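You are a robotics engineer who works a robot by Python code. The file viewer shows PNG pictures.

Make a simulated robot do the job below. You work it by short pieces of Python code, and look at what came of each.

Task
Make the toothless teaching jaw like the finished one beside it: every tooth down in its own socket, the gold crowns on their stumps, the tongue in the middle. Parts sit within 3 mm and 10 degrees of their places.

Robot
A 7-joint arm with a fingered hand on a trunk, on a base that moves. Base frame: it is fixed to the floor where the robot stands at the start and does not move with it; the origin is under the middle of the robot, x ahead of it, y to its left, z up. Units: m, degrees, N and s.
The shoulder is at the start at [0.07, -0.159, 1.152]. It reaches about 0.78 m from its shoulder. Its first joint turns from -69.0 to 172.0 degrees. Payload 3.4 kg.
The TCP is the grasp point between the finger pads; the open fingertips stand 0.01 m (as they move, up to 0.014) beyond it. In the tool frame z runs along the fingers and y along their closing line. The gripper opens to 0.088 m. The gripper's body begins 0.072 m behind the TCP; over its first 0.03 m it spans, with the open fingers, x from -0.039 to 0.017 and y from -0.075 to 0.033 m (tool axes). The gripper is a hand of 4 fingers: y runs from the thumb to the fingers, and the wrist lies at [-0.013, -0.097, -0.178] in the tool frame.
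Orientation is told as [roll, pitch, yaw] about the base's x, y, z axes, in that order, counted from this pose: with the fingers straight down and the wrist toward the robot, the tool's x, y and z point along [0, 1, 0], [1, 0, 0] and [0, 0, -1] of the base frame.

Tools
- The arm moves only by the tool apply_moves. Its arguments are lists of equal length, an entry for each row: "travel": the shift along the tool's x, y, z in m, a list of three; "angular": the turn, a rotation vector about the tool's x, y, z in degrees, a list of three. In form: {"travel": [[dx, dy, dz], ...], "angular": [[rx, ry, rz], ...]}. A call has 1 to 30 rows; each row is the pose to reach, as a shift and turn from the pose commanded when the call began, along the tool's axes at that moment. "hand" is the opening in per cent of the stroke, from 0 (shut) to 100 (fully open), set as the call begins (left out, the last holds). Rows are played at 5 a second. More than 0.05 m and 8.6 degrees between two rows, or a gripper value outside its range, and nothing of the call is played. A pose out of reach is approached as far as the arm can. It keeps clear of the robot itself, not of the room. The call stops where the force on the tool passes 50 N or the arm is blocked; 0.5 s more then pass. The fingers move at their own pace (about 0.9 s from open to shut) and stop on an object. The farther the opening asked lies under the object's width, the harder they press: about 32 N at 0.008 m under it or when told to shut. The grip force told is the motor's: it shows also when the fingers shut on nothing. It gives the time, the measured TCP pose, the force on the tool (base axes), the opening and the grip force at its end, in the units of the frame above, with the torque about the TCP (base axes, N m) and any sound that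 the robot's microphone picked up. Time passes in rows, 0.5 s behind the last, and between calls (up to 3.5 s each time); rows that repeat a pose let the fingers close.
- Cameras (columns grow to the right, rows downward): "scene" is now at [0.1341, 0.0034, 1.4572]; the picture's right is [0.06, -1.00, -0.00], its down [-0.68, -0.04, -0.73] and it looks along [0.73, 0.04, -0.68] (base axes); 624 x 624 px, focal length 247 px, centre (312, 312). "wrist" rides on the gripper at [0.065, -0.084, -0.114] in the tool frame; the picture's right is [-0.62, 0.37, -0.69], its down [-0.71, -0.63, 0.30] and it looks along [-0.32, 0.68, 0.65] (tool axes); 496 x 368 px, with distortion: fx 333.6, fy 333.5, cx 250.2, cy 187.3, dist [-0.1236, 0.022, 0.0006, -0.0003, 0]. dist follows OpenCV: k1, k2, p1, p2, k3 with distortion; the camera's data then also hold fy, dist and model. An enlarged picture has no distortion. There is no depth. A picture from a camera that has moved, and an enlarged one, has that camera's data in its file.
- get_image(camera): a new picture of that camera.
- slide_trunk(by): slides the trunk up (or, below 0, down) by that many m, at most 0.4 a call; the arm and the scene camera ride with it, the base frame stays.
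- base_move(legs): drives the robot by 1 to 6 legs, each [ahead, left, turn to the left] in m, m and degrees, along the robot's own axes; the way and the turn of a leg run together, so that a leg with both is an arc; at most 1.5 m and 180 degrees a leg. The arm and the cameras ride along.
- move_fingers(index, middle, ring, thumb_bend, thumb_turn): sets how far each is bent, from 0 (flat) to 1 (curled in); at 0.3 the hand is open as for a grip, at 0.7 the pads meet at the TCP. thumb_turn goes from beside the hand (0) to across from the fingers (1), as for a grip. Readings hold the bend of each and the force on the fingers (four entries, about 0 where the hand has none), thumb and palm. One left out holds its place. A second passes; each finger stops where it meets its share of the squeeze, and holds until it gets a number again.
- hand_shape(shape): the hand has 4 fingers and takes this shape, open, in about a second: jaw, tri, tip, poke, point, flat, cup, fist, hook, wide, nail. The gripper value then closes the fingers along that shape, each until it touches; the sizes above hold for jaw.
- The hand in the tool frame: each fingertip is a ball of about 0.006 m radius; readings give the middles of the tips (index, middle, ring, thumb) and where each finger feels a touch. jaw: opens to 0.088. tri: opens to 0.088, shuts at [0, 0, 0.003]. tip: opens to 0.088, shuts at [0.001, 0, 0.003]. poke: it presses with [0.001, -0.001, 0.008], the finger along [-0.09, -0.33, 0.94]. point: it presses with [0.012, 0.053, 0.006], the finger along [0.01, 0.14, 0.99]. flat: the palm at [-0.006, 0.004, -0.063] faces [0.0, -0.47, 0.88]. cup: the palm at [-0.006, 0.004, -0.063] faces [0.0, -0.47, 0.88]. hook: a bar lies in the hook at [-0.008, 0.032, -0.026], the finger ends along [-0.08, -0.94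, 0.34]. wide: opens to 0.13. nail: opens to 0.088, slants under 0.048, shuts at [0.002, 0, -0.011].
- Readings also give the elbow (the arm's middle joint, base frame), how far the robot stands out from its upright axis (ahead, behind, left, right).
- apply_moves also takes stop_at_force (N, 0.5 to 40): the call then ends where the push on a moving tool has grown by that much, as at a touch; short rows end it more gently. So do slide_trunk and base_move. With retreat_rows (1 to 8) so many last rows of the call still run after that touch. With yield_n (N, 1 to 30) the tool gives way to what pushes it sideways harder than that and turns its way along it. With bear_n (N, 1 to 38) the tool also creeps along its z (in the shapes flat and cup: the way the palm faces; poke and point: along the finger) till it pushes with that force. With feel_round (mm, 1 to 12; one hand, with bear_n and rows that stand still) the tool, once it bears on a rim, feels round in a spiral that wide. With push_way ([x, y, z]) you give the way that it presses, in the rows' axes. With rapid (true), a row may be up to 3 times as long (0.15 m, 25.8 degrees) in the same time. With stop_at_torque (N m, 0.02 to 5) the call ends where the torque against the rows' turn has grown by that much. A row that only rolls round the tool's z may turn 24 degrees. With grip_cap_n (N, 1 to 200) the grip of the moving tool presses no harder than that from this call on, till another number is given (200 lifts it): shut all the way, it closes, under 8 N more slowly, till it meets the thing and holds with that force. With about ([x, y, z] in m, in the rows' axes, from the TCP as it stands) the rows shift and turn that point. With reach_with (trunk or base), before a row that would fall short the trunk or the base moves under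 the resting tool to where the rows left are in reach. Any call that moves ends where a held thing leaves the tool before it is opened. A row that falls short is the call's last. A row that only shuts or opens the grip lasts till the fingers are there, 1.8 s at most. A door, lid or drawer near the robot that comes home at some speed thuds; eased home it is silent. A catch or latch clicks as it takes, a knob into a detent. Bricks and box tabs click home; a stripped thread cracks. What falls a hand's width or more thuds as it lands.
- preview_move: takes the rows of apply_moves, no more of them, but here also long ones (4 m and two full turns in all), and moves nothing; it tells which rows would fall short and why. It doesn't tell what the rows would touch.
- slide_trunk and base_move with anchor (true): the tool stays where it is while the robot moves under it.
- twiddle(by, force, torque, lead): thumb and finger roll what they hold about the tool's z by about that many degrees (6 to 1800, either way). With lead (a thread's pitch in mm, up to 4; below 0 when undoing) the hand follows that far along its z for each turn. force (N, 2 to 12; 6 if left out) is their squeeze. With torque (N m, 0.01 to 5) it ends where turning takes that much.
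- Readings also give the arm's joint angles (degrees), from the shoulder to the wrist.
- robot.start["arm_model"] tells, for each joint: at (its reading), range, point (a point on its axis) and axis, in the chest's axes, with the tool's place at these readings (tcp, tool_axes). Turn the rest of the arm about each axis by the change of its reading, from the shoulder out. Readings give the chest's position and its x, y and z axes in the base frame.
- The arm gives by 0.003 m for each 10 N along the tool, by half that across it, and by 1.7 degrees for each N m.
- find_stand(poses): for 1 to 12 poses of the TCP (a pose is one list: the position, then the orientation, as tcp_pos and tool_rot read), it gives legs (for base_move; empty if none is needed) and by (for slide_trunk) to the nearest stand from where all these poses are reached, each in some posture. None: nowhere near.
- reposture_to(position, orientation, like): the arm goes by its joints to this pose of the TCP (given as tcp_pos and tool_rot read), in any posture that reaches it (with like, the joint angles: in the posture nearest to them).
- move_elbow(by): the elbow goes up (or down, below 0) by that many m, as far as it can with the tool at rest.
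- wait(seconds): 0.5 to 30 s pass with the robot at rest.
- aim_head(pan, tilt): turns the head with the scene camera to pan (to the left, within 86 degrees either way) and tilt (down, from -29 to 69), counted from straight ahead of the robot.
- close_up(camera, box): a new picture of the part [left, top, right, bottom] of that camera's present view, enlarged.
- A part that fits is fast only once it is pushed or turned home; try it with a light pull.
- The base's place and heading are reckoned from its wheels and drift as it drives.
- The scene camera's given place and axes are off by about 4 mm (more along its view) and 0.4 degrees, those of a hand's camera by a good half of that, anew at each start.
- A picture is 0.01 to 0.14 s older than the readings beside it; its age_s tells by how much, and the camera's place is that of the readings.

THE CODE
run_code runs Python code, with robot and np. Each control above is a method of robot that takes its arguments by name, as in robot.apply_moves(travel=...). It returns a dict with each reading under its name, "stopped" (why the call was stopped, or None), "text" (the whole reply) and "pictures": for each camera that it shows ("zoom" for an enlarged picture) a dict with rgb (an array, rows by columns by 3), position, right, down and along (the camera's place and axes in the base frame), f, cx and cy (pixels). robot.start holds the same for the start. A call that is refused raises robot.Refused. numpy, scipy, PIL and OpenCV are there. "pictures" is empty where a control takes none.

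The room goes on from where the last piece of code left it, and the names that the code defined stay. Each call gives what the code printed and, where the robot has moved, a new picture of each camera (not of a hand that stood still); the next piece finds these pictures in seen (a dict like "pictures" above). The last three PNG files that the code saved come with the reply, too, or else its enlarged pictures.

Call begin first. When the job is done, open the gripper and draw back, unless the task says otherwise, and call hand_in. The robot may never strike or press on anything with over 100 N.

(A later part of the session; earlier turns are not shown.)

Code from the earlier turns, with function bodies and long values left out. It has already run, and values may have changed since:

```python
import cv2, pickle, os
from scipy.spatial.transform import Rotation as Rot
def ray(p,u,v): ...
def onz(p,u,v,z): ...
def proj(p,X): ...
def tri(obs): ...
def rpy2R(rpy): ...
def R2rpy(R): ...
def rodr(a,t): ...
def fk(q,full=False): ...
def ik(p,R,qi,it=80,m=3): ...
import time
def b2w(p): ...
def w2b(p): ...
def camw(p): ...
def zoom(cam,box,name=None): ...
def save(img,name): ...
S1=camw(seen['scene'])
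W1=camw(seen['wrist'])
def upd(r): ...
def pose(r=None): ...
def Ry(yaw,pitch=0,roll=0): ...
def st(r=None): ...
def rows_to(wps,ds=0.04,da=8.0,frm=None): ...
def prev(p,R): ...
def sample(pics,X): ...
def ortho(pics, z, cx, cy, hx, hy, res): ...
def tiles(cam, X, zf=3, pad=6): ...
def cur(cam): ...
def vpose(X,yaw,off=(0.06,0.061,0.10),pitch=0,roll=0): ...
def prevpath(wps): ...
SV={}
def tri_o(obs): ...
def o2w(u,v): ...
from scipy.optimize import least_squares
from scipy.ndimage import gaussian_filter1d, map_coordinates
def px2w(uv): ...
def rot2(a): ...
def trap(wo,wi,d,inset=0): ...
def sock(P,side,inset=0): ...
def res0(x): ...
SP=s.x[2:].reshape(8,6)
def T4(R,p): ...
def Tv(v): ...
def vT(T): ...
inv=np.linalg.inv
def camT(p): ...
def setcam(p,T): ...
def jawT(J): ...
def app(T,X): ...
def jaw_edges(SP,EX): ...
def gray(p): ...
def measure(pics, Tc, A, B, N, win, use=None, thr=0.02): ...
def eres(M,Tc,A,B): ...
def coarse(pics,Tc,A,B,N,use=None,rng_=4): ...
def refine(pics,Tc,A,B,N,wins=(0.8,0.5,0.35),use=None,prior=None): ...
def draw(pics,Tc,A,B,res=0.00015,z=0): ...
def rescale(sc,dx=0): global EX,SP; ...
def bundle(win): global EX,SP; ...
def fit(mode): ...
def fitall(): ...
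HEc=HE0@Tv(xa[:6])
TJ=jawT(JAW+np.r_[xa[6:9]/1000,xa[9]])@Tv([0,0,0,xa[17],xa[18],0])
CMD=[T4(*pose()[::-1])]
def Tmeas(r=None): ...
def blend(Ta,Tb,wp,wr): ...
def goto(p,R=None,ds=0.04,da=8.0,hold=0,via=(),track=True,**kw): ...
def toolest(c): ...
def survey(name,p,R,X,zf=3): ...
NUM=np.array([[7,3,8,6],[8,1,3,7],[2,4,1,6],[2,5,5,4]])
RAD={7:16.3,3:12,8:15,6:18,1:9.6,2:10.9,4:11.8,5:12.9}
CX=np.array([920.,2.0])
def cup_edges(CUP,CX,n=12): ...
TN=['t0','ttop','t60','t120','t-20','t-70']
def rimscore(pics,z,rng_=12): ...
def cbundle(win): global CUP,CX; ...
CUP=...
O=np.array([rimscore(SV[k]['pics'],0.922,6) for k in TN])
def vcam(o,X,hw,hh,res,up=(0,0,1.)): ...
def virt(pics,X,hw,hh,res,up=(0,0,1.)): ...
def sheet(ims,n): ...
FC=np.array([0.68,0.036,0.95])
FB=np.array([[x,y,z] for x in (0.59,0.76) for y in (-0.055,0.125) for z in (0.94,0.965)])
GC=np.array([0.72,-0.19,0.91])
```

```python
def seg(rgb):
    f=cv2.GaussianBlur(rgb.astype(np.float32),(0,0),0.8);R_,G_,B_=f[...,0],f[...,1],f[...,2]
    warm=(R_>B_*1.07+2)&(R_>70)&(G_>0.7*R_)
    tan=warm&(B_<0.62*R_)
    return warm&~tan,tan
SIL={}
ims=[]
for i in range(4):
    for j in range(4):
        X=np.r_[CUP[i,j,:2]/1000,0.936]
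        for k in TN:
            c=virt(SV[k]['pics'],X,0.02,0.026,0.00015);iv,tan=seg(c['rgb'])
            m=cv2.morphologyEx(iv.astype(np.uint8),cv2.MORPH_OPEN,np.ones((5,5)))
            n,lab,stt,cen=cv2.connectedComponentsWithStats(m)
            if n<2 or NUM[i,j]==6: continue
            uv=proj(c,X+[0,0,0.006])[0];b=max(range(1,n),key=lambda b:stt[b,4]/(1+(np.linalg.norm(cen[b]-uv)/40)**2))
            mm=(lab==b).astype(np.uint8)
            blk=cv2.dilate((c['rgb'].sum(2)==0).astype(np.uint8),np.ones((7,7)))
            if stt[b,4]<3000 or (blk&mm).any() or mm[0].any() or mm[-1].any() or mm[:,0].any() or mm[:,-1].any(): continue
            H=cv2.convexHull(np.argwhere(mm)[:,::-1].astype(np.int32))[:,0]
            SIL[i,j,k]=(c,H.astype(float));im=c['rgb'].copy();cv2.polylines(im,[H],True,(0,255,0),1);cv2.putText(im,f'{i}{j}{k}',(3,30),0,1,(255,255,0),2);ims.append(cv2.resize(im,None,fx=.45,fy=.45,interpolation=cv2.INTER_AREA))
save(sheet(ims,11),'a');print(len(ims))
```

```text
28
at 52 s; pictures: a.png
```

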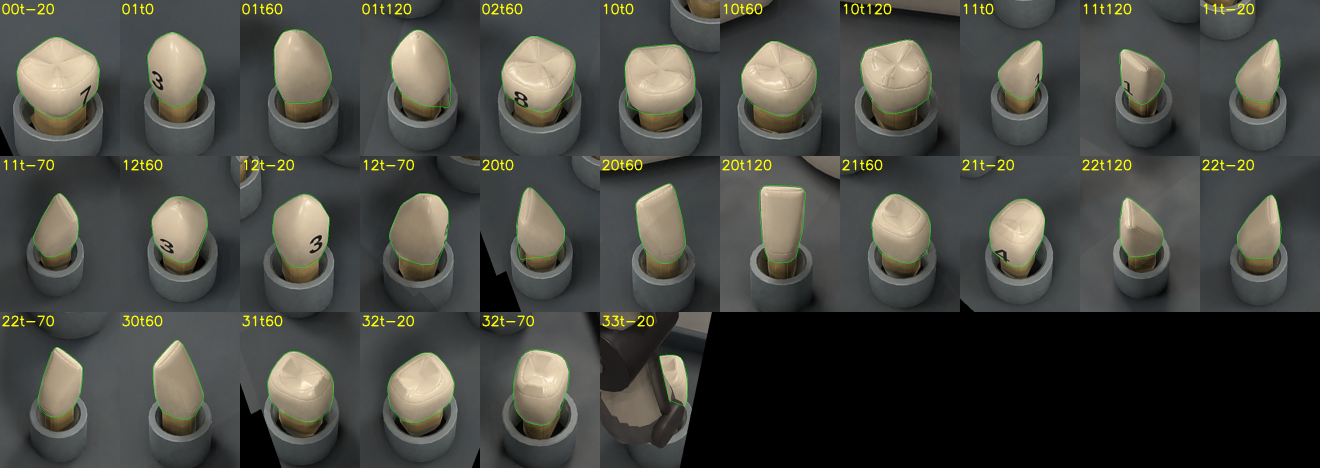

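```python
def seg(rgb):
    f=cv2.GaussianBlur(rgb.astype(np.float32),(0,0),0.8);R_,G_,B_=f[...,0],f[...,1],f[...,2]
    warm=(R_>B_*1.12+2)&(R_>88)&(G_>0.7*R_)
    tan=warm&(B_<0.64*R_)
    return warm&~tan,tan
SIL={};ims=[]
for i in range(4):
    for j in range(4):
        X=np.r_[CUP[i,j,:2]/1000,0.936]
        for k in TN:
            if NUM[i,j]==6 or (i,j,k) in[(3,3,'t-20'),(3,3,'t0')]: continue
            c=virt(SV[k]['pics'],X,0.02,0.026,0.00015);iv,tan=seg(c['rgb'])
            m=cv2.morphologyEx(iv.astype(np.uint8),cv2.MORPH_OPEN,cv2.getStructuringElement(cv2.MORPH_ELLIPSE,(11,11)))
            n,lab,stt,cen=cv2.connectedComponentsWithStats(m)
            if n<2: continue
            uv=proj(c,X+[0,0,0.006])[0];b=max(range(1,n),key=lambda b:stt[b,4]/(1+(np.linalg.norm(cen[b]-uv)/40)**2))
            mm=(lab==b).astype(np.uint8)
            blk=cv2.dilate(cv2.erode((c['rgb'].sum(2)==0).astype(np.uint8),np.ones((9,9))),np.ones((15,15)))
            if stt[b,4]<3000 or (blk&mm).any() or mm[0].any() or mm[-1].any() or mm[:,0].any() or mm[:,-1].any(): continue
            H=cv2.convexHull(np.argwhere(mm)[:,::-1].astype(np.int32))[:,0]
            SIL[i,j,k]=(c,H.astype(float))
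print(len(SIL))
TH0=np.array([[232,130,175,238],[120,245,185,180],[105,125,235,175],[150,150,245,215]],float)
# crown model: tooth frame x outward, z up from the neck (mm). per level: front, back, half width ; globals: height, exponent, taper
LV=np.array([0,0.15,0.3,0.5,0.7,0.87,1.0]);AN=np.linspace(0,2*np.pi,32,endpoint=False)
def crown(S):
    L=S[:21].reshape(7,3);Hh,ex,tp,zn=S[21:25]
    cx=np.sign(np.cos(AN))*np.abs(np.cos(AN))**(2/ex);sy=np.sign(np.sin(AN))*np.abs(np.sin(AN))**(2/ex)
    x=(L[:,0:1]+L[:,1:2])/2+(L[:,0:1]-L[:,1:2])/2*cx;y=L[:,2:3]*sy*(1+tp*cx);z=LV[:,None]*Hh+0*x
    return np.stack([x,y,z],-1).reshape(-1,3)/1000
DIRS=np.stack([np.cos(np.linspace(0,2*np.pi,48,endpoint=False)),np.sin(np.linspace(0,2*np.pi,48,endpoint=False))])
def toothT(x,y,z,th,rx=0,ry=0): return T4(Rot.from_euler('xyz',[rx,ry,th],degrees=True).as_matrix(),np.array([x,y,z])/1000)
def silres(c,H,P):
    D=np.linalg.norm(P.mean(0)-c['position']);return ((proj(c,P)@DIRS).max(0)-(H@DIRS).max(0)-0.5)*D/c['f']*1000
SH={};TP={}
def init(n):
    d=SP[n-1,5]/2+1.5;w={1:6,2:6.8,3:8.3,4:8,5:9,7:12.5,8:11.5}[n]
    if n<=2: L=[[d-2,-d+2,w*.65],[d-.7,-d+.7,w*.75],[d,-d,w*.85],[d,-d+2,w*.95],[d-1,-d+5,w],[d-2,-d+8,w],[d-3,d-5,w*.95]];Hh=23
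    elif n==3: L=[[d-2,-d+2,w*.65],[d-.7,-d+.7,w*.8],[d,-d,w*.9],[d,-d+1,w],[d-1,-d+4,w*.9],[d-3,-d+7,w*.55],[3,1,1]];Hh=27
    else: L=[[d-2,-d+2,w*.75],[d-.7,-d+.7,w*.9],[d,-d,w],[d,-d,w],[d-.5,-d+.5,w],[d-1.5,-d+1.5,w*.9],[d-3,-d+3,w*.75]];Hh=19
    return np.r_[np.ravel(L),Hh,3,0.05,930.]
def fitshape(n):
    ij=[tuple(a) for a in np.argwhere(NUM==n)];S0=init(n)
    def f(x):
        S=x[:25];P=crown(S);e=[]
        for m,(i,j) in enumerate(ij):
            q=x[25+3*m:28+3*m];T=toothT(CUP[i,j,0]+q[0],CUP[i,j,1]+q[1],S[24],q[2]);Q=app(T,P)
            for k in TN:
                if(i,j,k) in SIL: e.append(silres(*SIL[i,j,k],Q))
            e.append(q[:2]*0.3)
        d=(S-S0)[:21].reshape(7,3)
        return np.r_[np.concatenate(e),np.diff(d,2,axis=0).ravel()*0.15,d.ravel()*0.03,(S[22]-3)*.1]
    x0=np.r_[S0,np.ravel([[0,0,TH0[i,j]] for i,j in ij])]
    s=least_squares(f,x0,loss='soft_l1',f_scale=0.3,x_scale=np.r_[np.ones(23),.05,1,1,1,5,1,1,5],diff_step=None)
    SH[n]=s.x[:25]
    for m,(i,j) in enumerate(ij): q=s.x[25+3*m:28+3*m];TP[i,j]=np.array([CUP[i,j,0]+q[0],CUP[i,j,1]+q[1],s.x[24],q[2]])
    print(n,'rms',np.sqrt(np.mean(s.fun**2)).round(2),'H,ex,tp,zn',s.x[21:25].round(2),'poses',s.x[25:].round(1),ij);print(s.x[:21].reshape(7,3).T.round(1))
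for n in(1,2,3,4,5,7,8): fitshape(n)
ims=[]
for (i,j,k),(c,H) in SIL.items():
    im=c['rgb'].copy();Q=proj(c,app(toothT(*TP[i,j]),crown(SH[NUM[i,j]])));cv2.polylines(im,[(cv2.convexHull(Q.astype(np.float32))[:,0]*16).astype(np.int32)],True,(0,255,0),1,cv2.LINE_AA,4)
    cv2.putText(im,f'{i}{j}{k}',(3,30),0,1,(255,255,0),2);ims.append(cv2.resize(im,None,fx=.45,fy=.45,interpolation=cv2.INTER_AREA))
save(sheet(ims,11),'a')
```

```text
69
1 rms 0.35 H,ex,tp,zn [ 23.35   2.98   0.11 927.87] poses [  1.3   0.1 240.7   0.4  -0.1 231.6] [(np.int64(1), np.int64(1)), (np.int64(2), np.int64(2))]
[[ 5.   6.2  6.9  6.7  6.5  5.9  4. ]
 [-6.2 -7.2 -7.5 -5.4 -2.8  0.9  2.8]
 [ 4.2  5.1  5.4  6.1  6.   6.2  5.1]]
code29:29: RuntimeWarning: divide by zero encountered in power
  cx=np.sign(np.cos(AN))*np.abs(np.cos(AN))**(2/ex);sy=np.sign(np.sin(AN))*np.abs(np.sin(AN))**(2/ex)
code29:29: RuntimeWarning: invalid value encountered in multiply
  cx=np.sign(np.cos(AN))*np.abs(np.cos(AN))**(2/ex);sy=np.sign(np.sin(AN))*np.abs(np.sin(AN))**(2/ex)
2 rms 0.39 H,ex,tp,zn [ 23.32   2.77   0.17 929.21] poses [  1.1  -0.  108.8  -0.    0.2 142.6] [(np.int64(2), np.int64(0)), (np.int64(3), np.int64(0))]
[[ 5.9  7.5  8.8  8.3  7.8  7.4  5.8]
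 [-6.7 -7.5 -6.8 -4.7 -2.2  0.7  4.2]
 [ 6.1  6.6  6.7  7.2  7.3  7.1  5.9]]
3 rms 0.33 H,ex,tp,zn [ 27.61   2.9    0.09 928.4 ] poses [  0.8   0.8 134.1   0.1   0.3 183.9] [(np.int64(0), np.int64(1)), (np.int64(1), np.int64(2))]
[[ 6.9  8.1  8.9  9.1  8.7  6.9  2.9]
 [-7.7 -9.1 -9.9 -8.8 -6.4 -2.   2.5]
 [ 6.3  7.2  7.7  8.1  7.4  4.9  2.1]]
4 rms 0.31 H,ex,tp,zn [ 20.21   3.07   0.11 928.77] poses [  0.1   0.5 123.6   0.1   0.6 203.3] [(np.int64(2), np.int64(1)), (np.int64(3), np.int64(3))]
[[ 7.6  8.6  9.   9.2  9.   8.5  7.3]
 [-7.8 -9.1 -9.5 -9.5 -9.4 -8.1 -6.3]
 [ 6.3  6.6  7.2  7.4  7.5  7.   4.6]]
5 rms 0.32 H,ex,tp,zn [ 20.18   3.26   0.13 929.25] poses [  0.1   0.5 145.9   0.    0.2 242.4] [(np.int64(3), np.int64(1)), (np.int64(3), np.int64(2))]
[[  8.2  10.1  10.6  10.    9.9   8.6   6.6]
 [ -8.8 -10.4 -11.  -10.3 -10.4  -9.2  -5.3]
 [  7.3   6.9   6.    8.5   8.2   6.3   4.3]]
7 rms 0.38 H,ex,tp,zn [ 17.21   3.24   0.   928.34] poses [  0.3   0.3 233.5  -1.2   0.5 173.1] [(np.int64(0), np.int64(0)), (np.int64(1), np.int64(3))]
[[  9.   11.   12.1  12.1  12.3  11.1   8.4]
 [ -9.  -10.4 -11.6 -11.6 -11.8 -11.4  -8.6]
 [  9.7  10.8  11.3  12.1  12.2  11.4   9. ]]
8 rms 0.32 H,ex,tp,zn [ 16.37   3.34   0.03 928.42] poses [ -0.    1.  175.   -0.9  -0.3 118.1] [(np.int64(0), np.int64(2)), (np.int64(1), np.int64(0))]
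[[  8.3   9.1  11.4  11.4  11.2  10.3   8.2]
 [ -8.3  -9.3 -11.3 -11.4 -11.1 -10.4  -7.4]
 [  8.6   9.9   9.7  10.5  10.9  10.1   7.8]]
at 52 s; pictures: a.png
```

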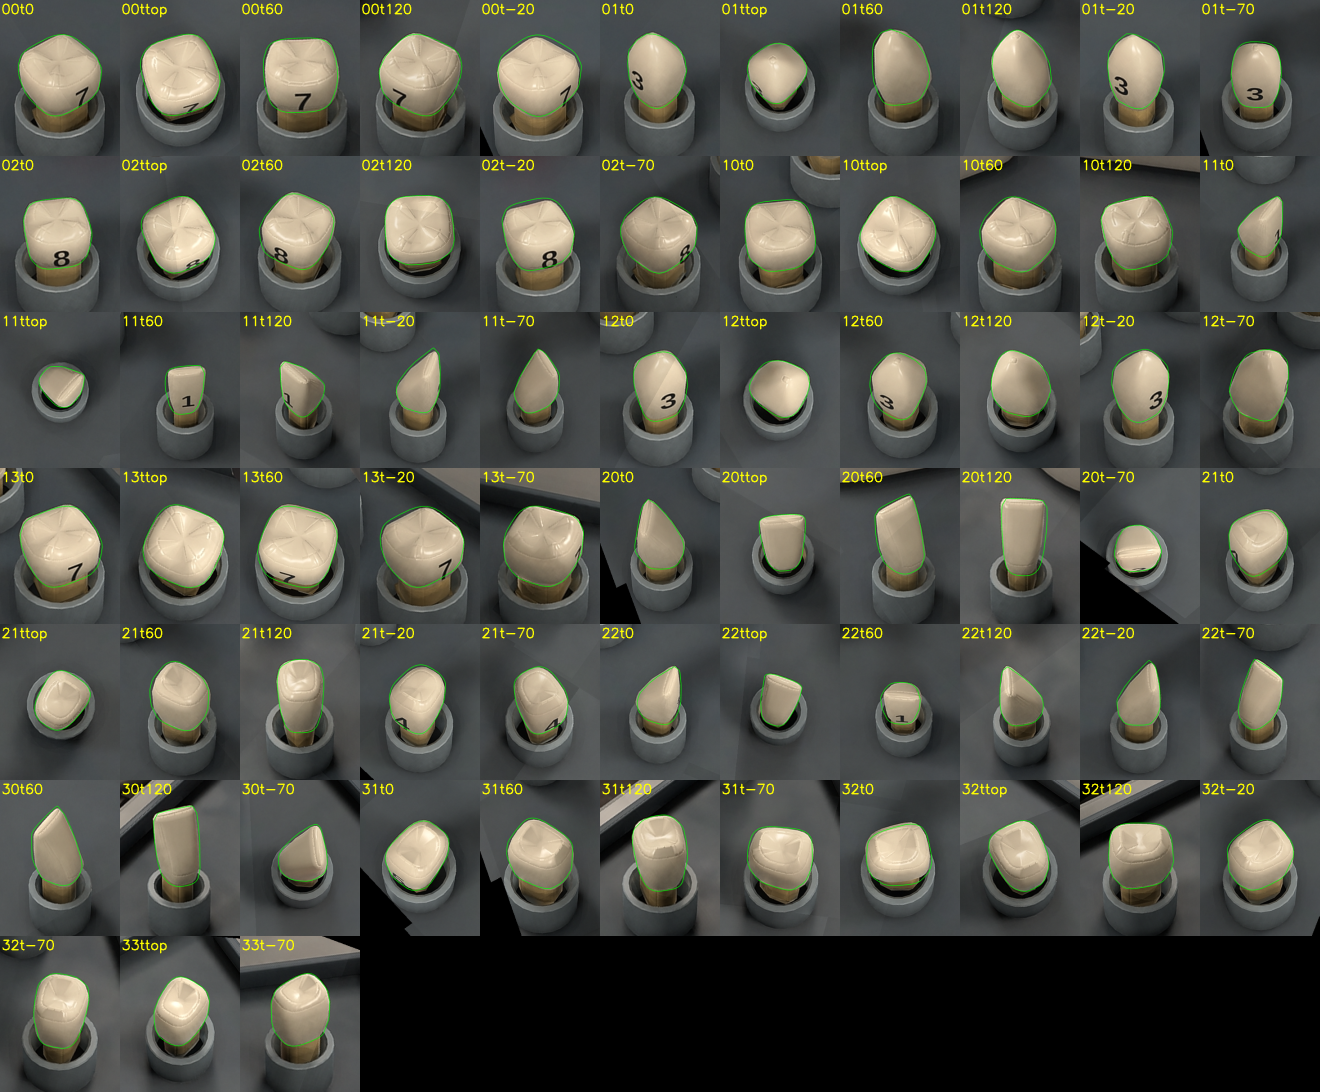

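```python
NS=[1,2,3,4,5,7,8];IJ=[(i,j) for i in range(4) for j in range(4) if NUM[i,j]!=6]
PIV=np.array([0.48,-0.205,0.935])
def viewcorr(v): return T4(np.eye(3),PIV)@Tv(v)@T4(np.eye(3),-PIV)
keys=list(SIL);S0s={n:init(n) for n in NS}
HS={k:(SIL[k][1]@DIRS).max(0) for k in keys}
def fj(x):
    Ss={n:x[25*a:25*a+25] for a,n in enumerate(NS)};o=175;Pn={n:crown(Ss[n]) for n in NS}
    Q={ij:app(toothT(*x[o+3*a:o+3*a+2],Ss[NUM[ij]][24],x[o+3*a+2]),Pn[NUM[ij]]) for a,ij in enumerate(IJ)};o+=42
    V={k:viewcorr(x[o+6*a:o+6*a+6]) for a,k in enumerate(TN)};e=[]
    for k in keys:
        c=SIL[k][0];P=app(V[k[2]],Q[k[:2]]);e.append(((proj(c,P)@DIRS).max(0)-HS[k]-0.5)*0.15)
    for n in NS:
        d=(Ss[n]-S0s[n])[:21].reshape(7,3);e+=[np.diff(d,2,axis=0).ravel()*0.2,d.ravel()*0.02,[(Ss[n][22]-3)*.1,(Ss[n][24]-928.7)*0.5]]
    for a,k in enumerate(TN):
        T=inv(V[k])@SV[k]['Tc'];e.append(vT(inv(SV[k]['T0'])@T)/[.45,.45,.45,.07,.07,.07]*0.3)
    return np.concatenate(e)
x0=np.r_[np.concatenate([SH[n] for n in NS]),np.concatenate([TP[ij][[0,1,3]] for ij in IJ]),np.zeros(36)]
sc=np.r_[np.tile(np.r_[np.ones(22),.3,.03,1],7),np.tile([1,1,4],14),np.tile([1,1,1,.2,.2,.2],6)]
t0=time.time();s=least_squares(lambda y:fj(x0+y*sc),np.zeros(len(x0)),loss='soft_l1',f_scale=0.2,max_nfev=12);x=x0+s.x*sc;print(time.time()-t0,np.sqrt(np.mean(s.fun**2)))
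for a,n in enumerate(NS): SH[n]=x[25*a:25*a+25];print(n,SH[n][21:].round(2));print(SH[n][:21].reshape(7,3).T.round(1))
for a,ij in enumerate(IJ): q=x[175+3*a:178+3*a];TP[ij]=np.array([q[0],q[1],SH[NUM[ij]][24],q[2]]);print(ij,NUM[ij],TP[ij].round(1),(TP[ij][:2]-CUP[ij][:2]).round(1))
for a,k in enumerate(TN):
    v=x[217+6*a:223+6*a];T=inv(viewcorr(v))@SV[k]['Tc'];print(k,v.round(2),vT(inv(SV[k]['T0'])@T).round(2));SV[k]['pics']=[setcam(p,T) for p in SV[k]['pics']]
ims=[ortho(SV[k]['pics'],0.94,*(CUP[i,3,:2]/1000),0.02,0.02,0.00015) for i in(0,2) for k in['t0','ttop','t60','t-20','t-70']]
save(sheet(ims,5),'a')
```

```text
9.210898876190186 0.12033155940319978
1 [ 21.87   2.89   0.09 928.53]
[[ 5.7  6.6  7.1  7.   6.7  6.4  5.4]
 [-6.1 -7.1 -7.2 -5.1 -2.6  0.   2.3]
 [ 4.7  5.3  5.7  6.   6.1  6.2  5.6]]
2 [ 23.59   2.75   0.11 928.28]
[[ 5.9  7.3  7.9  7.8  7.4  7.1  5.9]
 [-6.6 -7.9 -8.  -5.8 -2.9 -0.3  2. ]
 [ 5.6  6.3  6.6  7.1  7.3  7.4  6.6]]
3 [ 25.08   2.93   0.11 928.59]
[[ 7.6  8.8  9.5  9.5  9.3  7.9  5.4]
 [-7.8 -8.9 -9.5 -8.4 -6.6 -3.7 -1.1]
 [ 6.3  7.   7.5  7.9  7.9  6.3  4. ]]
4 [ 20.77   2.97   0.12 928.48]
[[ 7.3  8.4  9.3  9.4  9.2  8.8  6.9]
 [-7.5 -8.6 -9.3 -9.5 -9.2 -8.3 -6.9]
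 [ 6.1  6.8  7.2  7.4  7.6  6.9  4.6]]
5 [ 19.13   2.95   0.11 928.65]
[[  8.5  10.2  10.8  10.8  10.6   9.9   6.8]
 [ -8.5  -9.7 -10.4 -10.4 -10.2  -9.6  -8.7]
 [  7.    7.8   8.2   8.5   8.5   7.6   5.3]]
7 [ 16.51   3.18   0.02 928.8 ]
[[  9.7  11.2  12.2  12.1  12.   11.1   9. ]
 [ -9.8 -10.8 -11.9 -12.  -12.1 -11.4  -9.5]
 [  9.9  11.1  11.7  12.1  12.1  11.4   9.6]]
8 [ 15.93   3.16   0.03 928.58]
[[  8.9  10.2  11.4  11.4  11.2  10.2   8.4]
 [ -9.2 -10.2 -11.4 -11.5 -11.2 -10.3  -8. ]
 [  8.8   9.9  10.4  10.8  10.8  10.2   8.3]]
(0, 0) 7 [ 563.2 -115.1  928.8  233.1] [1.2 1.4]
(0, 1) 3 [ 562.5 -176.7  928.6  135.6] [1.7 1.2]
(0, 2) 8 [ 561.8 -238.5  928.6  175. ] [0.6 1.7]
(1, 0) 8 [ 507.5 -114.3  928.6  118.3] [-0.3  0.9]
(1, 1) 1 [ 506.7 -176.2  928.5  239.1] [2.  1.1]
(1, 2) 3 [ 506.  -237.8  928.6  185.3] [1.  1.2]
(1, 3) 7 [ 505.2 -299.7  928.8  172.5] [-0.8  1.3]
(2, 0) 2 [ 451.7 -113.3  928.3  109.4] [1.2 1.5]
(2, 1) 4 [ 450.9 -175.3  928.5  123.3] [0.6 1.2]
(2, 2) 1 [ 450.1 -237.3  928.5  229. ] [1.  0.9]
(3, 0) 2 [ 395.7 -112.7  928.3  145.1] [-0.1  1.7]
(3, 1) 5 [ 395.4 -174.8  928.6  145.4] [0.6 1.2]
(3, 2) 5 [ 394.5 -236.2  928.6  242. ] [0.8 1.2]
(3, 3) 4 [ 393.6 -298.2  928.5  203.6] [1.1 1.5]
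t0 [ 0.5  -0.84 -0.62 -0.36 -0.03  0.04] [ 0.75  0.07 -0.79  0.11 -0.21  0.18]
ttop [-0.5  -0.86 -0.02 -0.08  0.09 -0.09] [-0.24 -0.51  0.19  0.18  0.11  0.02]
t60 [ 0.2  -1.16 -0.06 -0.21 -0.08  0.18] [ 0.05 -0.62 -0.1   0.01 -0.    0.21]
t120 [-0.81 -0.6   0.07 -0.    0.03  0.16] [-0.09  0.05  0.51 -0.02  0.14 -0.03]
t-20 [-0.88 -0.66 -0.58 -0.27  0.05 -0.04] [ 0.89 -0.75  0.01  0.02 -0.19  0.19]
t-70 [-0.52 -0.64 -0.04 -0.17  0.14 -0.11] [ 0.64 -0.2   0.48  0.02 -0.22  0.13]
at 52 s; pictures: a.png
```

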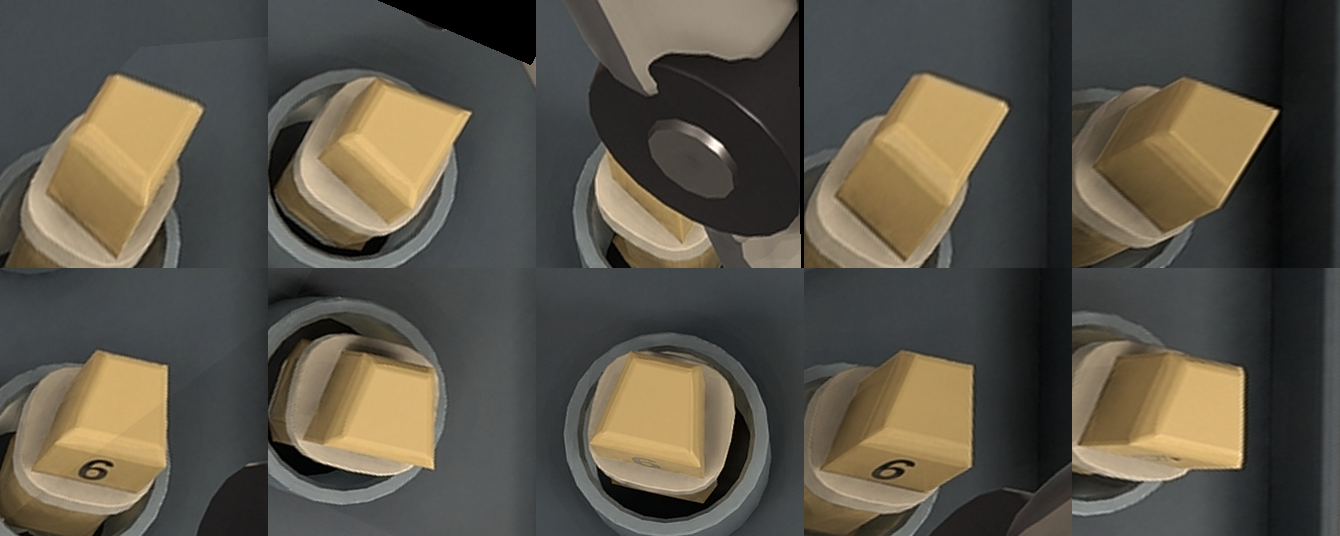

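```python
TP[0,3]=np.array([561.1,-300.3,928.6,240.4]);TP[2,3]=np.array([449.4,-299.0,928.6,173.2])
r=goto([0.50,-0.02,1.03],Ry(30));st()
def hand(v,n=5,**kw):
    r=upd(robot.apply_moves(travel=[[0,0,0]]*n,angular=[[0,0,0]]*n,hand=v,**kw));return r
def toolpics(zf=3.2,X=None):
    # zoom around the TCP, camera pose given in the tool frame
    X=np.array([0,0,0.010]) if X is None else X
    c=setcam(W1,HEc);u,v=proj(c,X)[0];w,h=496/zf/2,368/zf/2
    return zoom('wrist',[u-w,v-h,u+w,v+h])
ims=[];FT=[]
for v in(60,40,25,10):
    r=hand(v);z=setcam(toolpics(2.2),HEc);ft=np.array(r['fingertips']);print(v,r['grip_width'],ft.tolist(),r['bend'])
    im=cv2.resize(z['rgb'],None,fx=1.3,fy=1.3,interpolation=cv2.INTER_CUBIC);FT.append((z,ft))
    for t in ft[[0,3]]:
        uv=(proj(z,t)[0]+.5)*1.3-.5;rad=0.006*z['f']/np.linalg.norm(t-z['position'])*1.3
        cv2.circle(im,tuple((uv*16).astype(int)),int(rad*16),(0,255,0),1,cv2.LINE_AA,4)
    ims.append(im)
save(sheet(ims,2),'a')
```

```text
t 53.2 p [ 0.4992 -0.0206  1.0277] rpy [ 0.1 -0.2 29.9] F [ 0.3 -0.9 -0.1] w 0.0829 gf 0.1 q [119.6, 42.8, 66.0, 113.8, -98.1, -50.4, 46.7] stop None
60 0.0536 [[0.0004, 0.0316, 0.0034], [-0.0087, -0.003, -0.0398], [-0.0212, -0.0059, -0.0462], [-0.0006, -0.0327, 0.003]] [0.46, 0.93, 0.95, 0.45, 1.0]
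40 0.0335 [[-0.0007, 0.024, 0.004], [-0.0087, -0.0031, -0.0388], [-0.0212, -0.0059, -0.0462], [0.0, -0.0238, 0.003]] [0.53, 0.93, 0.95, 0.55, 1.0]
25 0.0216 [[-0.0001, 0.016, 0.0028], [-0.0069, -0.0027, -0.0384], [-0.0208, -0.006, -0.0476], [-0.0004, -0.0182, 0.0033]] [0.6, 0.93, 0.95, 0.61, 1.0]
10 0.0095 [[0.0013, 0.0099, 0.003], [-0.0069, -0.0027, -0.0384], [-0.0208, -0.006, -0.0476], [-0.0005, -0.0117, 0.0023]] [0.66, 0.93, 0.95, 0.66, 1.0]
at 60 s; pictures: scene, wrist, a.png
```

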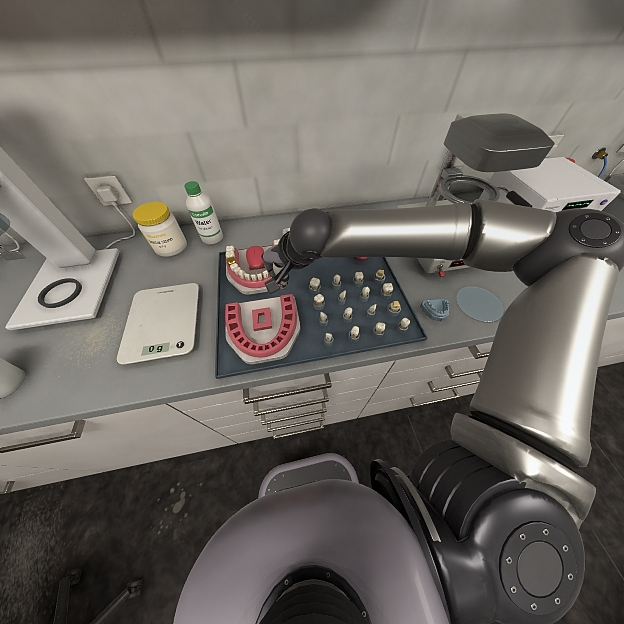

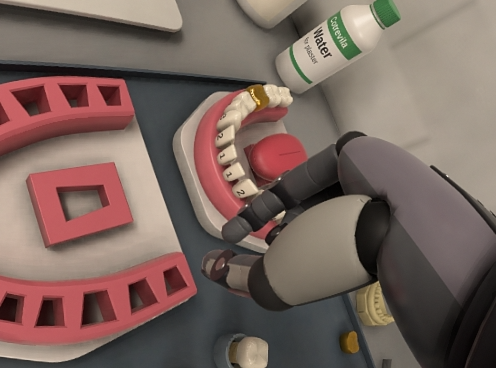

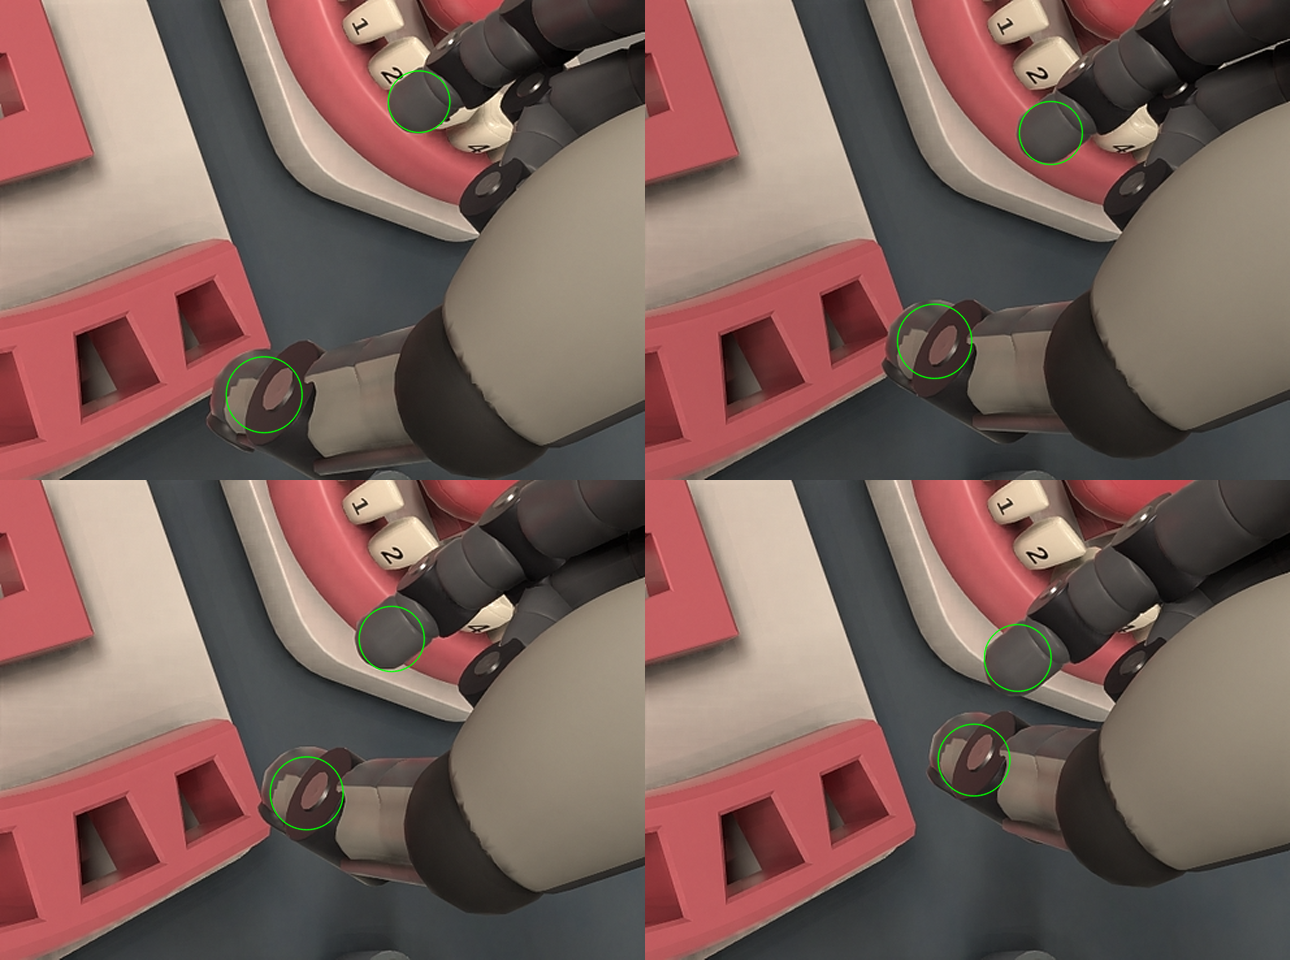

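```python
def sockT(n,side):
    cx,cy,a=SP[n-1,:3];return TJ@toothT(cx,cy*side,0,a*side)
def yawof(T): return np.degrees(np.arctan2(T[1,0],T[0,0]))
def wrap(a): return (a+180)%360-180
for ij in sorted(TP):
    p=np.r_[TP[ij][:2]/1000,0.939];y=wrap(TP[ij][3]-180)
    print(ij,NUM[ij],round(y),prevpath([(p+[0,0,.06],Ry(y)),(p,Ry(y))])[:120])
for side in(1,-1):
    for n in range(1,9):
        T=sockT(n,side);y=wrap(yawof(T)-180);p=T[:3,3]+[0,0,.01]
        print(n,side,round(y),p,prevpath([(p+[0,0,.06],Ry(y)),(p,Ry(y))])[:120])
hand(25)
r=goto([0.42,0.0,1.10],Ry(90));st()
c=cur('scene');u,v=proj(c,pose()[0]+[0,0,0.03])[0];z=zoom('scene',[u-52,v-52,u+52,v+52])
```

```text
(np.int64(0), np.int64(0)) 7 53 every row is in reach
(np.int64(0), np.int64(1)) 3 -44 every row is in reach
(np.int64(0), np.int64(2)) 8 -5 every row is in reach
(0, 3) 6 60 every row is in reach
(np.int64(1), np.int64(0)) 8 -62 every row is in reach
(np.int64(1), np.int64(1)) 1 59 every row is in reach
(np.int64(1), np.int64(2)) 3 5 every row is in reach
(np.int64(1), np.int64(3)) 7 -8 every row is in reach
(np.int64(2), np.int64(0)) 2 -71 every row is in reach
(np.int64(2), np.int64(1)) 4 -57 every row is in reach
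(np.int64(2), np.int64(2)) 1 49 every row is in reach
(2, 3) 6 -7 every row is in reach
(np.int64(3), np.int64(0)) 2 -35 every row is in reach
(np.int64(3), np.int64(1)) 5 -35 every row is in reach
(np.int64(3), np.int64(2)) 5 62 every row is in reach
(np.int64(3), np.int64(3)) 4 24 every row is in reach
1 1 -10 [0.3943 0.0438 0.9534] every row is in reach
2 1 -28 [0.3993 0.0585 0.9533] every row is in reach
3 1 -44 [0.41   0.0729 0.9533] every row is in reach
4 1 -57 [0.4245 0.0846 0.9532] every row is in reach
5 1 -67 [0.4418 0.0936 0.9532] every row is in reach
6 1 -78 [0.4655 0.101  0.9531] every row is in reach
7 1 -88 [0.4933 0.1043 0.9531] every row is in reach
8 1 -91 [0.5191 0.1041 0.9532] every row is in reach
1 -1 8 [0.3941 0.0295 0.9535] every row is in reach
2 -1 27 [0.3988 0.0147 0.9536] every row is in reach
3 -1 43 [0.4091 0.0001 0.9536] every row is in reach
4 -1 56 [ 0.4234 -0.012   0.9537] every row is in reach
5 -1 66 [ 0.4404 -0.0215  0.9538] every row is in reach
6 -1 77 [ 0.4639 -0.0293  0.9538] every row is in reach
7 -1 87 [ 0.4917 -0.0333  0.9539] every row is in reach
8 -1 89 [ 0.5174 -0.0338  0.9539] every row is in reach
t 63.3 p [ 0.4175 -0.0013  1.098 ] rpy [-0.2  0.2 90.3] F [ 0.5  0.4 -0.1] w 0.0229 gf 0.1 q [112.4, 46.2, 86.1, 107.8, -53.5, -64.5, -31.1] stop None
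at 63 s; pictures: scene, wrist, 270_zoom.png
```

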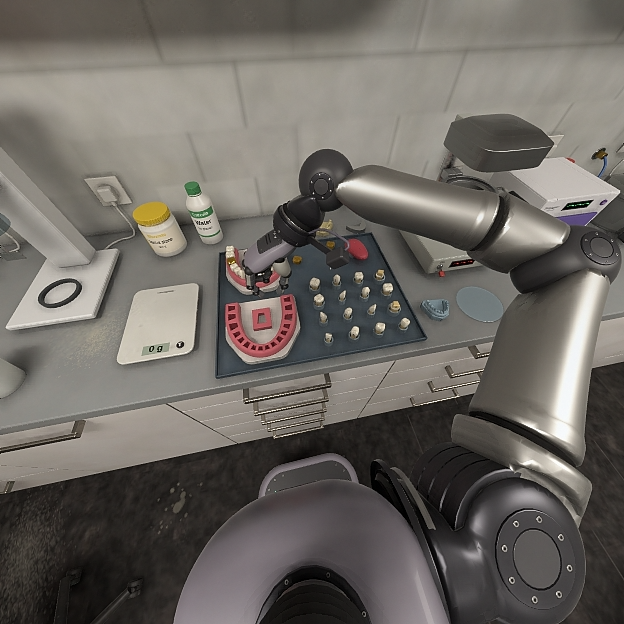

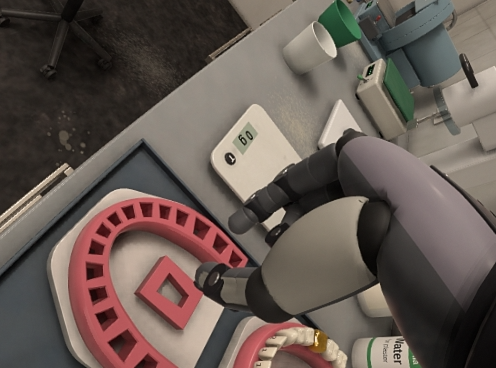

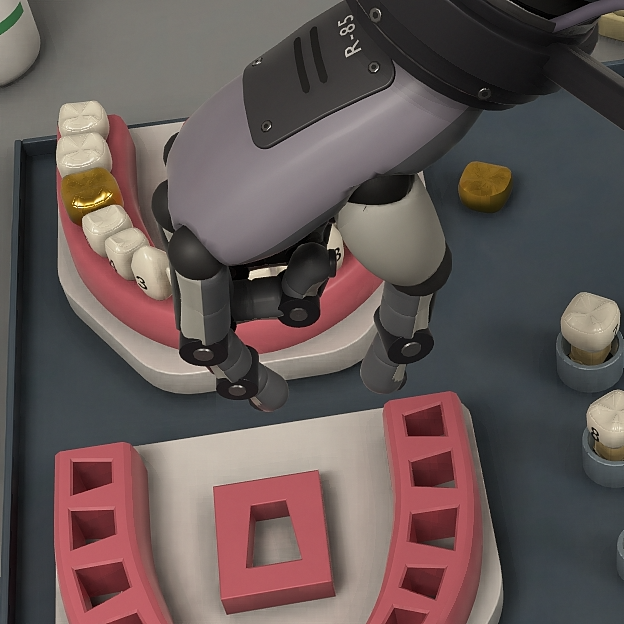

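```python
def wzoom(X,zf=4,Tt=None):
    # enlarged wrist picture around world point X, with fused camera pose
    T=(CMD[0] if Tt is None else Tt)@HEc;u,v=proj(setcam(W1,T),X)[0];w,h=248/zf,184/zf
    u=np.clip(u,w,496-w);v=np.clip(v,h,368-h)
    return zoom('wrist',[u-w,v-h,u+w,v+h])
def hullpts(c,P,step=5):
    uv=proj(c,P);idx=cv2.convexHull(uv.astype(np.float32),returnPoints=False)[:,0];out=[];cen=uv[idx].mean(0)
    for a,b in zip(idx,np.roll(idx,-1)):
        d=uv[b]-uv[a];L=np.linalg.norm(d)
        if L<1e-6: continue
        n=np.array([d[1],-d[0]])/L;n*=np.sign(n@(uv[a]-cen));m=max(1,int(round(L/step)))
        for t in(np.arange(m)+.5)/m: out.append((a,b,t,n[0],n[1],min(1,L/m/step)))
    return np.array(out)
def ivory(c):
    if 'iv' not in c:
        f=cv2.GaussianBlur(c['rgb'].astype(np.float32),(0,0),0.6);c['iv']=f[...,2]*0.6+f[...,1]*0.4
    return c['iv']
def silmeas(c,P,win,feat=ivory,thr=4):
    Hp=hullpts(c,P);a,b=Hp[:,0].astype(int),Hp[:,1].astype(int);X=P[a]+Hp[:,2:3]*(P[b]-P[a]);uv=proj(c,X);n=Hp[:,3:5]
    k=c['f']/np.linalg.norm(X.mean(0)-c['position'])/1000;w=win*k;s=np.arange(-w-1,w+1.01,0.5)
    Q=uv[:,None]+s[None,:,None]*n[:,None];pr=map_coordinates(feat(c),[Q[...,1],Q[...,0]],order=1,mode='nearest')
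    g=-gaussian_filter1d(pr,1.2,axis=1,order=1)*2;i=(g*np.exp(-0.5*(s/w)**2))[:,1:-1].argmax(1)+1;ar=np.arange(len(i));gm=g[ar,i]
    den=g[ar,i-1]-2*gm+g[ar,i+1];ds=np.where(den<-1e-6,0.25*(g[ar,i-1]-g[ar,i+1])/np.minimum(den,-1e-6),0).clip(-.5,.5)
    ok=gm>thr;return dict(a=a[ok],b=b[ok],t=Hp[ok,2:3],n=n[ok],uv=(uv+(s[i]+ds)[:,None]*n)[ok],w=np.sqrt(Hp[ok,5]),k=k)
def silerr(c,P,m):
    X=P[m['a']]+m['t']*(P[m['b']]-P[m['a']]);return ((proj(c,X)-m['uv'])*m['n']).sum(1)/m['k']*m['w']
def drawhull(c,Ps,sc=1.0,col=(0,255,0)):
    im=cv2.resize(c['rgb'],None,fx=sc,fy=sc,interpolation=cv2.INTER_CUBIC)
    for P in Ps:
        Q=(proj(c,P)+.5)*sc-.5;cv2.polylines(im,[(cv2.convexHull(Q.astype(np.float32))[:,0]*16).astype(np.int32)],True,col,1,cv2.LINE_AA,4)
    return im
def locate(c,P0,T0,feat=ivory,wins=(2.5,1.5,0.8,0.5)):
    T=T0.copy()
    for w in wins:
        m=silmeas(c,app(T,P0),w,feat)
        f=lambda v:np.r_[silerr(c,app(T@Tv([v[0],v[1],0,0,0,v[2]]),P0),m),v[2]*0.1]
        s=least_squares(f,np.zeros(3),loss='cauchy',f_scale=w/4);T=T@Tv([s.x[0],s.x[1],0,0,0,s.x[2]])
    return T,np.median(np.abs(s.fun))
GH={1:6.0,2:6.3,3:7.5,4:8.5,5:8.5,6:8.0,7:8.0,8:7.7}
DEP={1:14.3,2:15.9,3:19,4:18.8,5:21.2,6:16,7:24.2,8:22.9}
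def pct(wmm): return float(np.clip(wmm/0.875,0,100))
G={}
def hover(ij,flip=False):
    n=NUM[ij];T=toothT(*TP[ij]);y=wrap(TP[ij][3]-(0 if flip else 180));G.clear();G.update(ij=ij,n=n,flip=flip)
    p=np.r_[T[:2,3],0.978];pc=CMD[0][:3,3];via=[]
    if np.linalg.norm(pc[:2]-p[:2])>0.02: via=[(np.r_[pc[:2],max(pc[2],1.02)],CMD[0][:3,:3]),(np.r_[p[:2],1.02],Ry(y))]
    r=goto(p,Ry(y),via=via,hold=2,hand=pct(DEP[n]+14),grip_cap_n=8);st()
    z=wzoom(T[:3,3]+[0,0,0.006],3.5);Tt=toolest(z);z=setcam(z,Tt@HEc)
    T2,e=locate(z,model(n),T,feat=(ivory if n!=6 else redch));G.update(Tt=Tt,T=T2,z=z)
    print('tooth',ij,n,'shift',((T2-T)[:2,3]*1000).round(2),'dyaw',round(wrap(yawof(T2)-yawof(T)),1),'res',round(e,3))
    return drawhull(z,[app(T2,model(n))])
def model(n): return crown(SH[n])
def redch(c):
    if 'rc' not in c: c['rc']=cv2.GaussianBlur(c['rgb'].astype(np.float32),(0,0),0.6)[...,0]
    return c['rc']
save(hover((0,2)),'a')
```

```text
t 67.5 p [ 0.5635 -0.2396  0.9793] rpy [ 0.   0.  -4.9] F [ 0.2 -0.1 -0.6] w 0.0373 gf 0.1 q [113.6, 62.7, 61.9, 103.2, -110.5, -55.5, 53.5] stop None
tooth (0, 2) 8 shift [-0.62 -1.05] dyaw -4.9 res 0.212
at 68 s; pictures: scene, wrist, a.png
```

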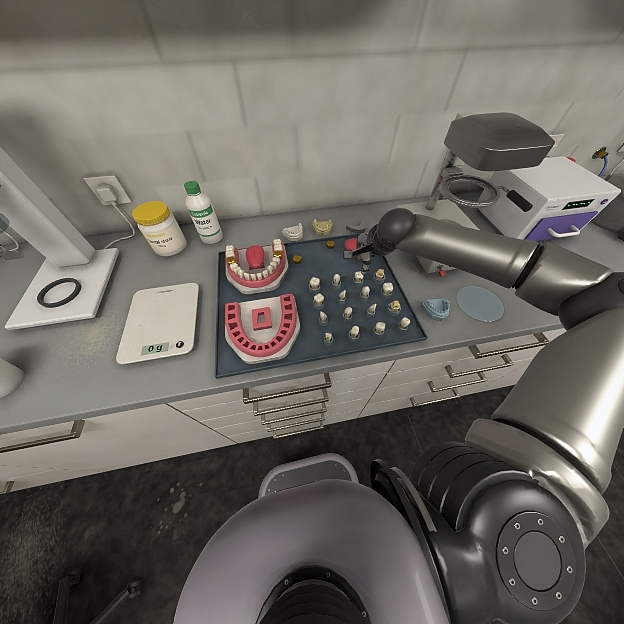

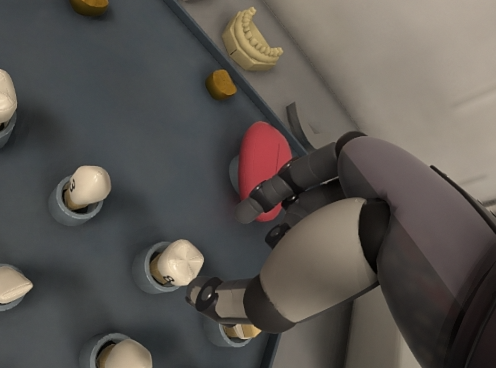

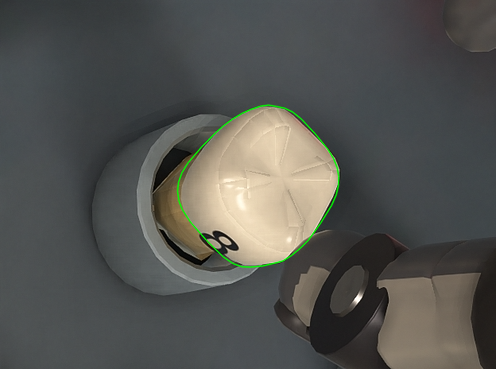

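```python
def maskhull(c,P,kind='iv',grow=3.0):
    k=c['f']/np.linalg.norm(P.mean(0)-c['position'])/1000
    iv,tan=seg(c['rgb']);m={'iv':iv,'tan':tan,'both':iv|tan}[kind].astype(np.uint8)
    roi=np.zeros(m.shape,np.uint8);cv2.fillConvexPoly(roi,cv2.convexHull(proj(c,P).astype(np.int32)),1)
    g=int(grow*k)*2+1;big=cv2.dilate(roi,cv2.getStructuringElement(cv2.MORPH_ELLIPSE,(g,g)))
    o=int(0.8*k)*2+1;m=cv2.morphologyEx(m&big,cv2.MORPH_OPEN,cv2.getStructuringElement(cv2.MORPH_ELLIPSE,(o,o)))
    n,lab,stt,cen=cv2.connectedComponentsWithStats(m)
    keep=[b for b in range(1,n) if ((lab==b)&(roi>0)).sum()>0.7*stt[b,4]]
    return cv2.convexHull(np.argwhere(np.isin(lab,keep))[:,::-1].astype(np.int32))[:,0].astype(float)
def locate(c,P0,T0,kind='iv'):
    T=T0.copy();d=np.zeros(3)
    for g in(3.5,1.5):
        H=maskhull(c,app(T,P0),kind,g)
        f=lambda v:np.r_[silres(c,H,app(T0@Tv([v[0],v[1],0,0,0,v[2]]),P0)),v[2]*0.25]
        s=least_squares(f,d,loss='cauchy',f_scale=g/6);d=s.x;T=T0@Tv([d[0],d[1],0,0,0,d[2]])
    return T,np.median(np.abs(s.fun)),H
def hover(ij,flip=False,move=True):
    n=NUM[ij];T=toothT(*TP[ij]);y=wrap(TP[ij][3]-(0 if flip else 180));G.clear();G.update(ij=ij,n=n,flip=flip)
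    p=np.r_[T[:2,3],0.985];pc=CMD[0][:3,3];via=[]
    if np.linalg.norm(pc[:2]-p[:2])>0.02: via=[(np.r_[pc[:2],max(pc[2],1.02)],CMD[0][:3,:3]),(np.r_[p[:2],1.02],Ry(y))]
    if move: r=goto(p,Ry(y),via=via,hold=2,hand=pct(DEP[n]+14),grip_cap_n=8);st()
    z=wzoom(T[:3,3]+[0,0,0.006],3.5);Tt=toolest(z);z=setcam(z,Tt@HEc)
    T2,e,H=locate(z,model(n),T,'iv' if n!=6 else 'both');G.update(Tt=Tt,T=T2,z=z)
    print('tooth',ij,n,'shift',((T2-T)[:2,3]*1000).round(2),'dyaw',round(wrap(yawof(T2)-yawof(T)),1),'res',round(e,3))
    im=drawhull(z,[app(T2,model(n))]);cv2.polylines(im,[H.astype(np.int32)],True,(255,0,0),1);return im
save(hover((0,2)),'a')
```

```text
t 68.2 p [ 0.5621 -0.238   0.9853] rpy [ 0.   0.  -4.9] F [ 0.7  0.5 -0.5] w 0.0373 gf 0.1 q [114.4, 62.7, 62.1, 103.3, -109.7, -56.3, 53.1] stop None
tooth (0, 2) 8 shift [-1.16 -1.06] dyaw 0.0 res 0.118
at 68 s; pictures: scene, wrist, a.png
```

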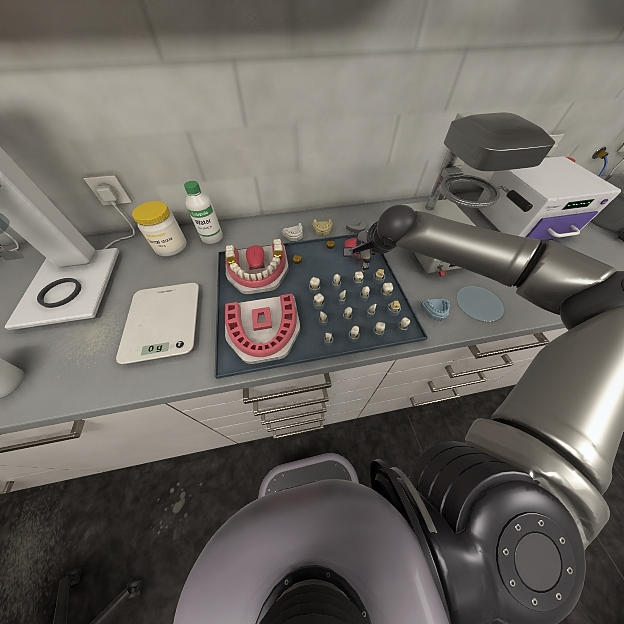

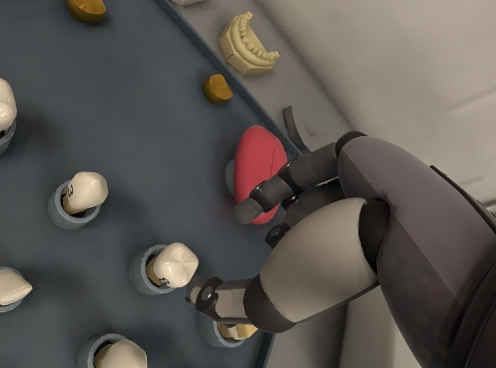

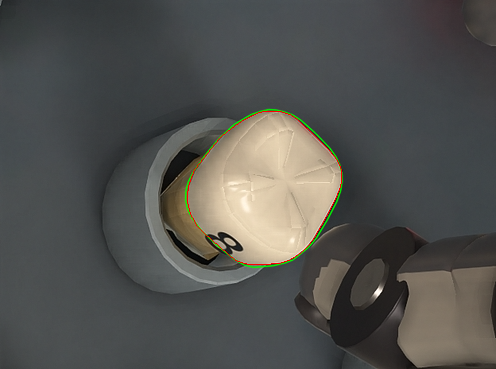

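```python
def shiftto(Td,Tt,**kw):
    C=CMD[0].copy();C[:3,3]+=Td[:3,3]-Tt[:3,3];C[:3,:3]=Td[:3,:3]@Tt[:3,:3].T@C[:3,:3]
    return goto(C[:3,3],C[:3,:3],track=False,**kw)
def sview(X,half=0.04,res=0.00025):
    c=cur('scene');u,v=proj(c,X)[0];z=zoom('scene',[u-52,v-52,u+52,v+52]);return z,virt([z],X,half,half,res)
def descend():
    n=G['n'];T=G['T'];y=wrap(TP[G['ij']][3]-(0 if G['flip'] else 180))
    Td=T4(Ry(y),T[:3,3]+[0,0,(GH[n]+3)/1000])
    r=shiftto(Td,G['Tt'],ds=0.01,hold=2,stop_at_force=5);st();G['Td']=Td
    z=toolpics(4);G['zpre']=z;G['Tpre']=toolest(z)
    print('off',((G['Tpre']-Td)[:3,3]*1000).round(2))
    return drawhull(setcam(z,Td@HEc),[app(T,model(n))])
im=descend();save(im,'a')
z,v=sview(G['T'][:3,3]+[0,0,0.01],0.04,0.00015);save(v['rgb'],'b')
```

```text
t 70.6 p [ 0.5606 -0.239   0.9398] rpy [ 0.1  0.1 -5. ] F [ 0.3  0.3 -0.7] w 0.0373 gf 0.1 q [110.3, 62.5, 58.9, 103.7, -115.7, -51.0, 57.9] stop None
off [-0.47 -0.04  0.27]
at 71 s; pictures: scene, wrist, a.png, b.png
```

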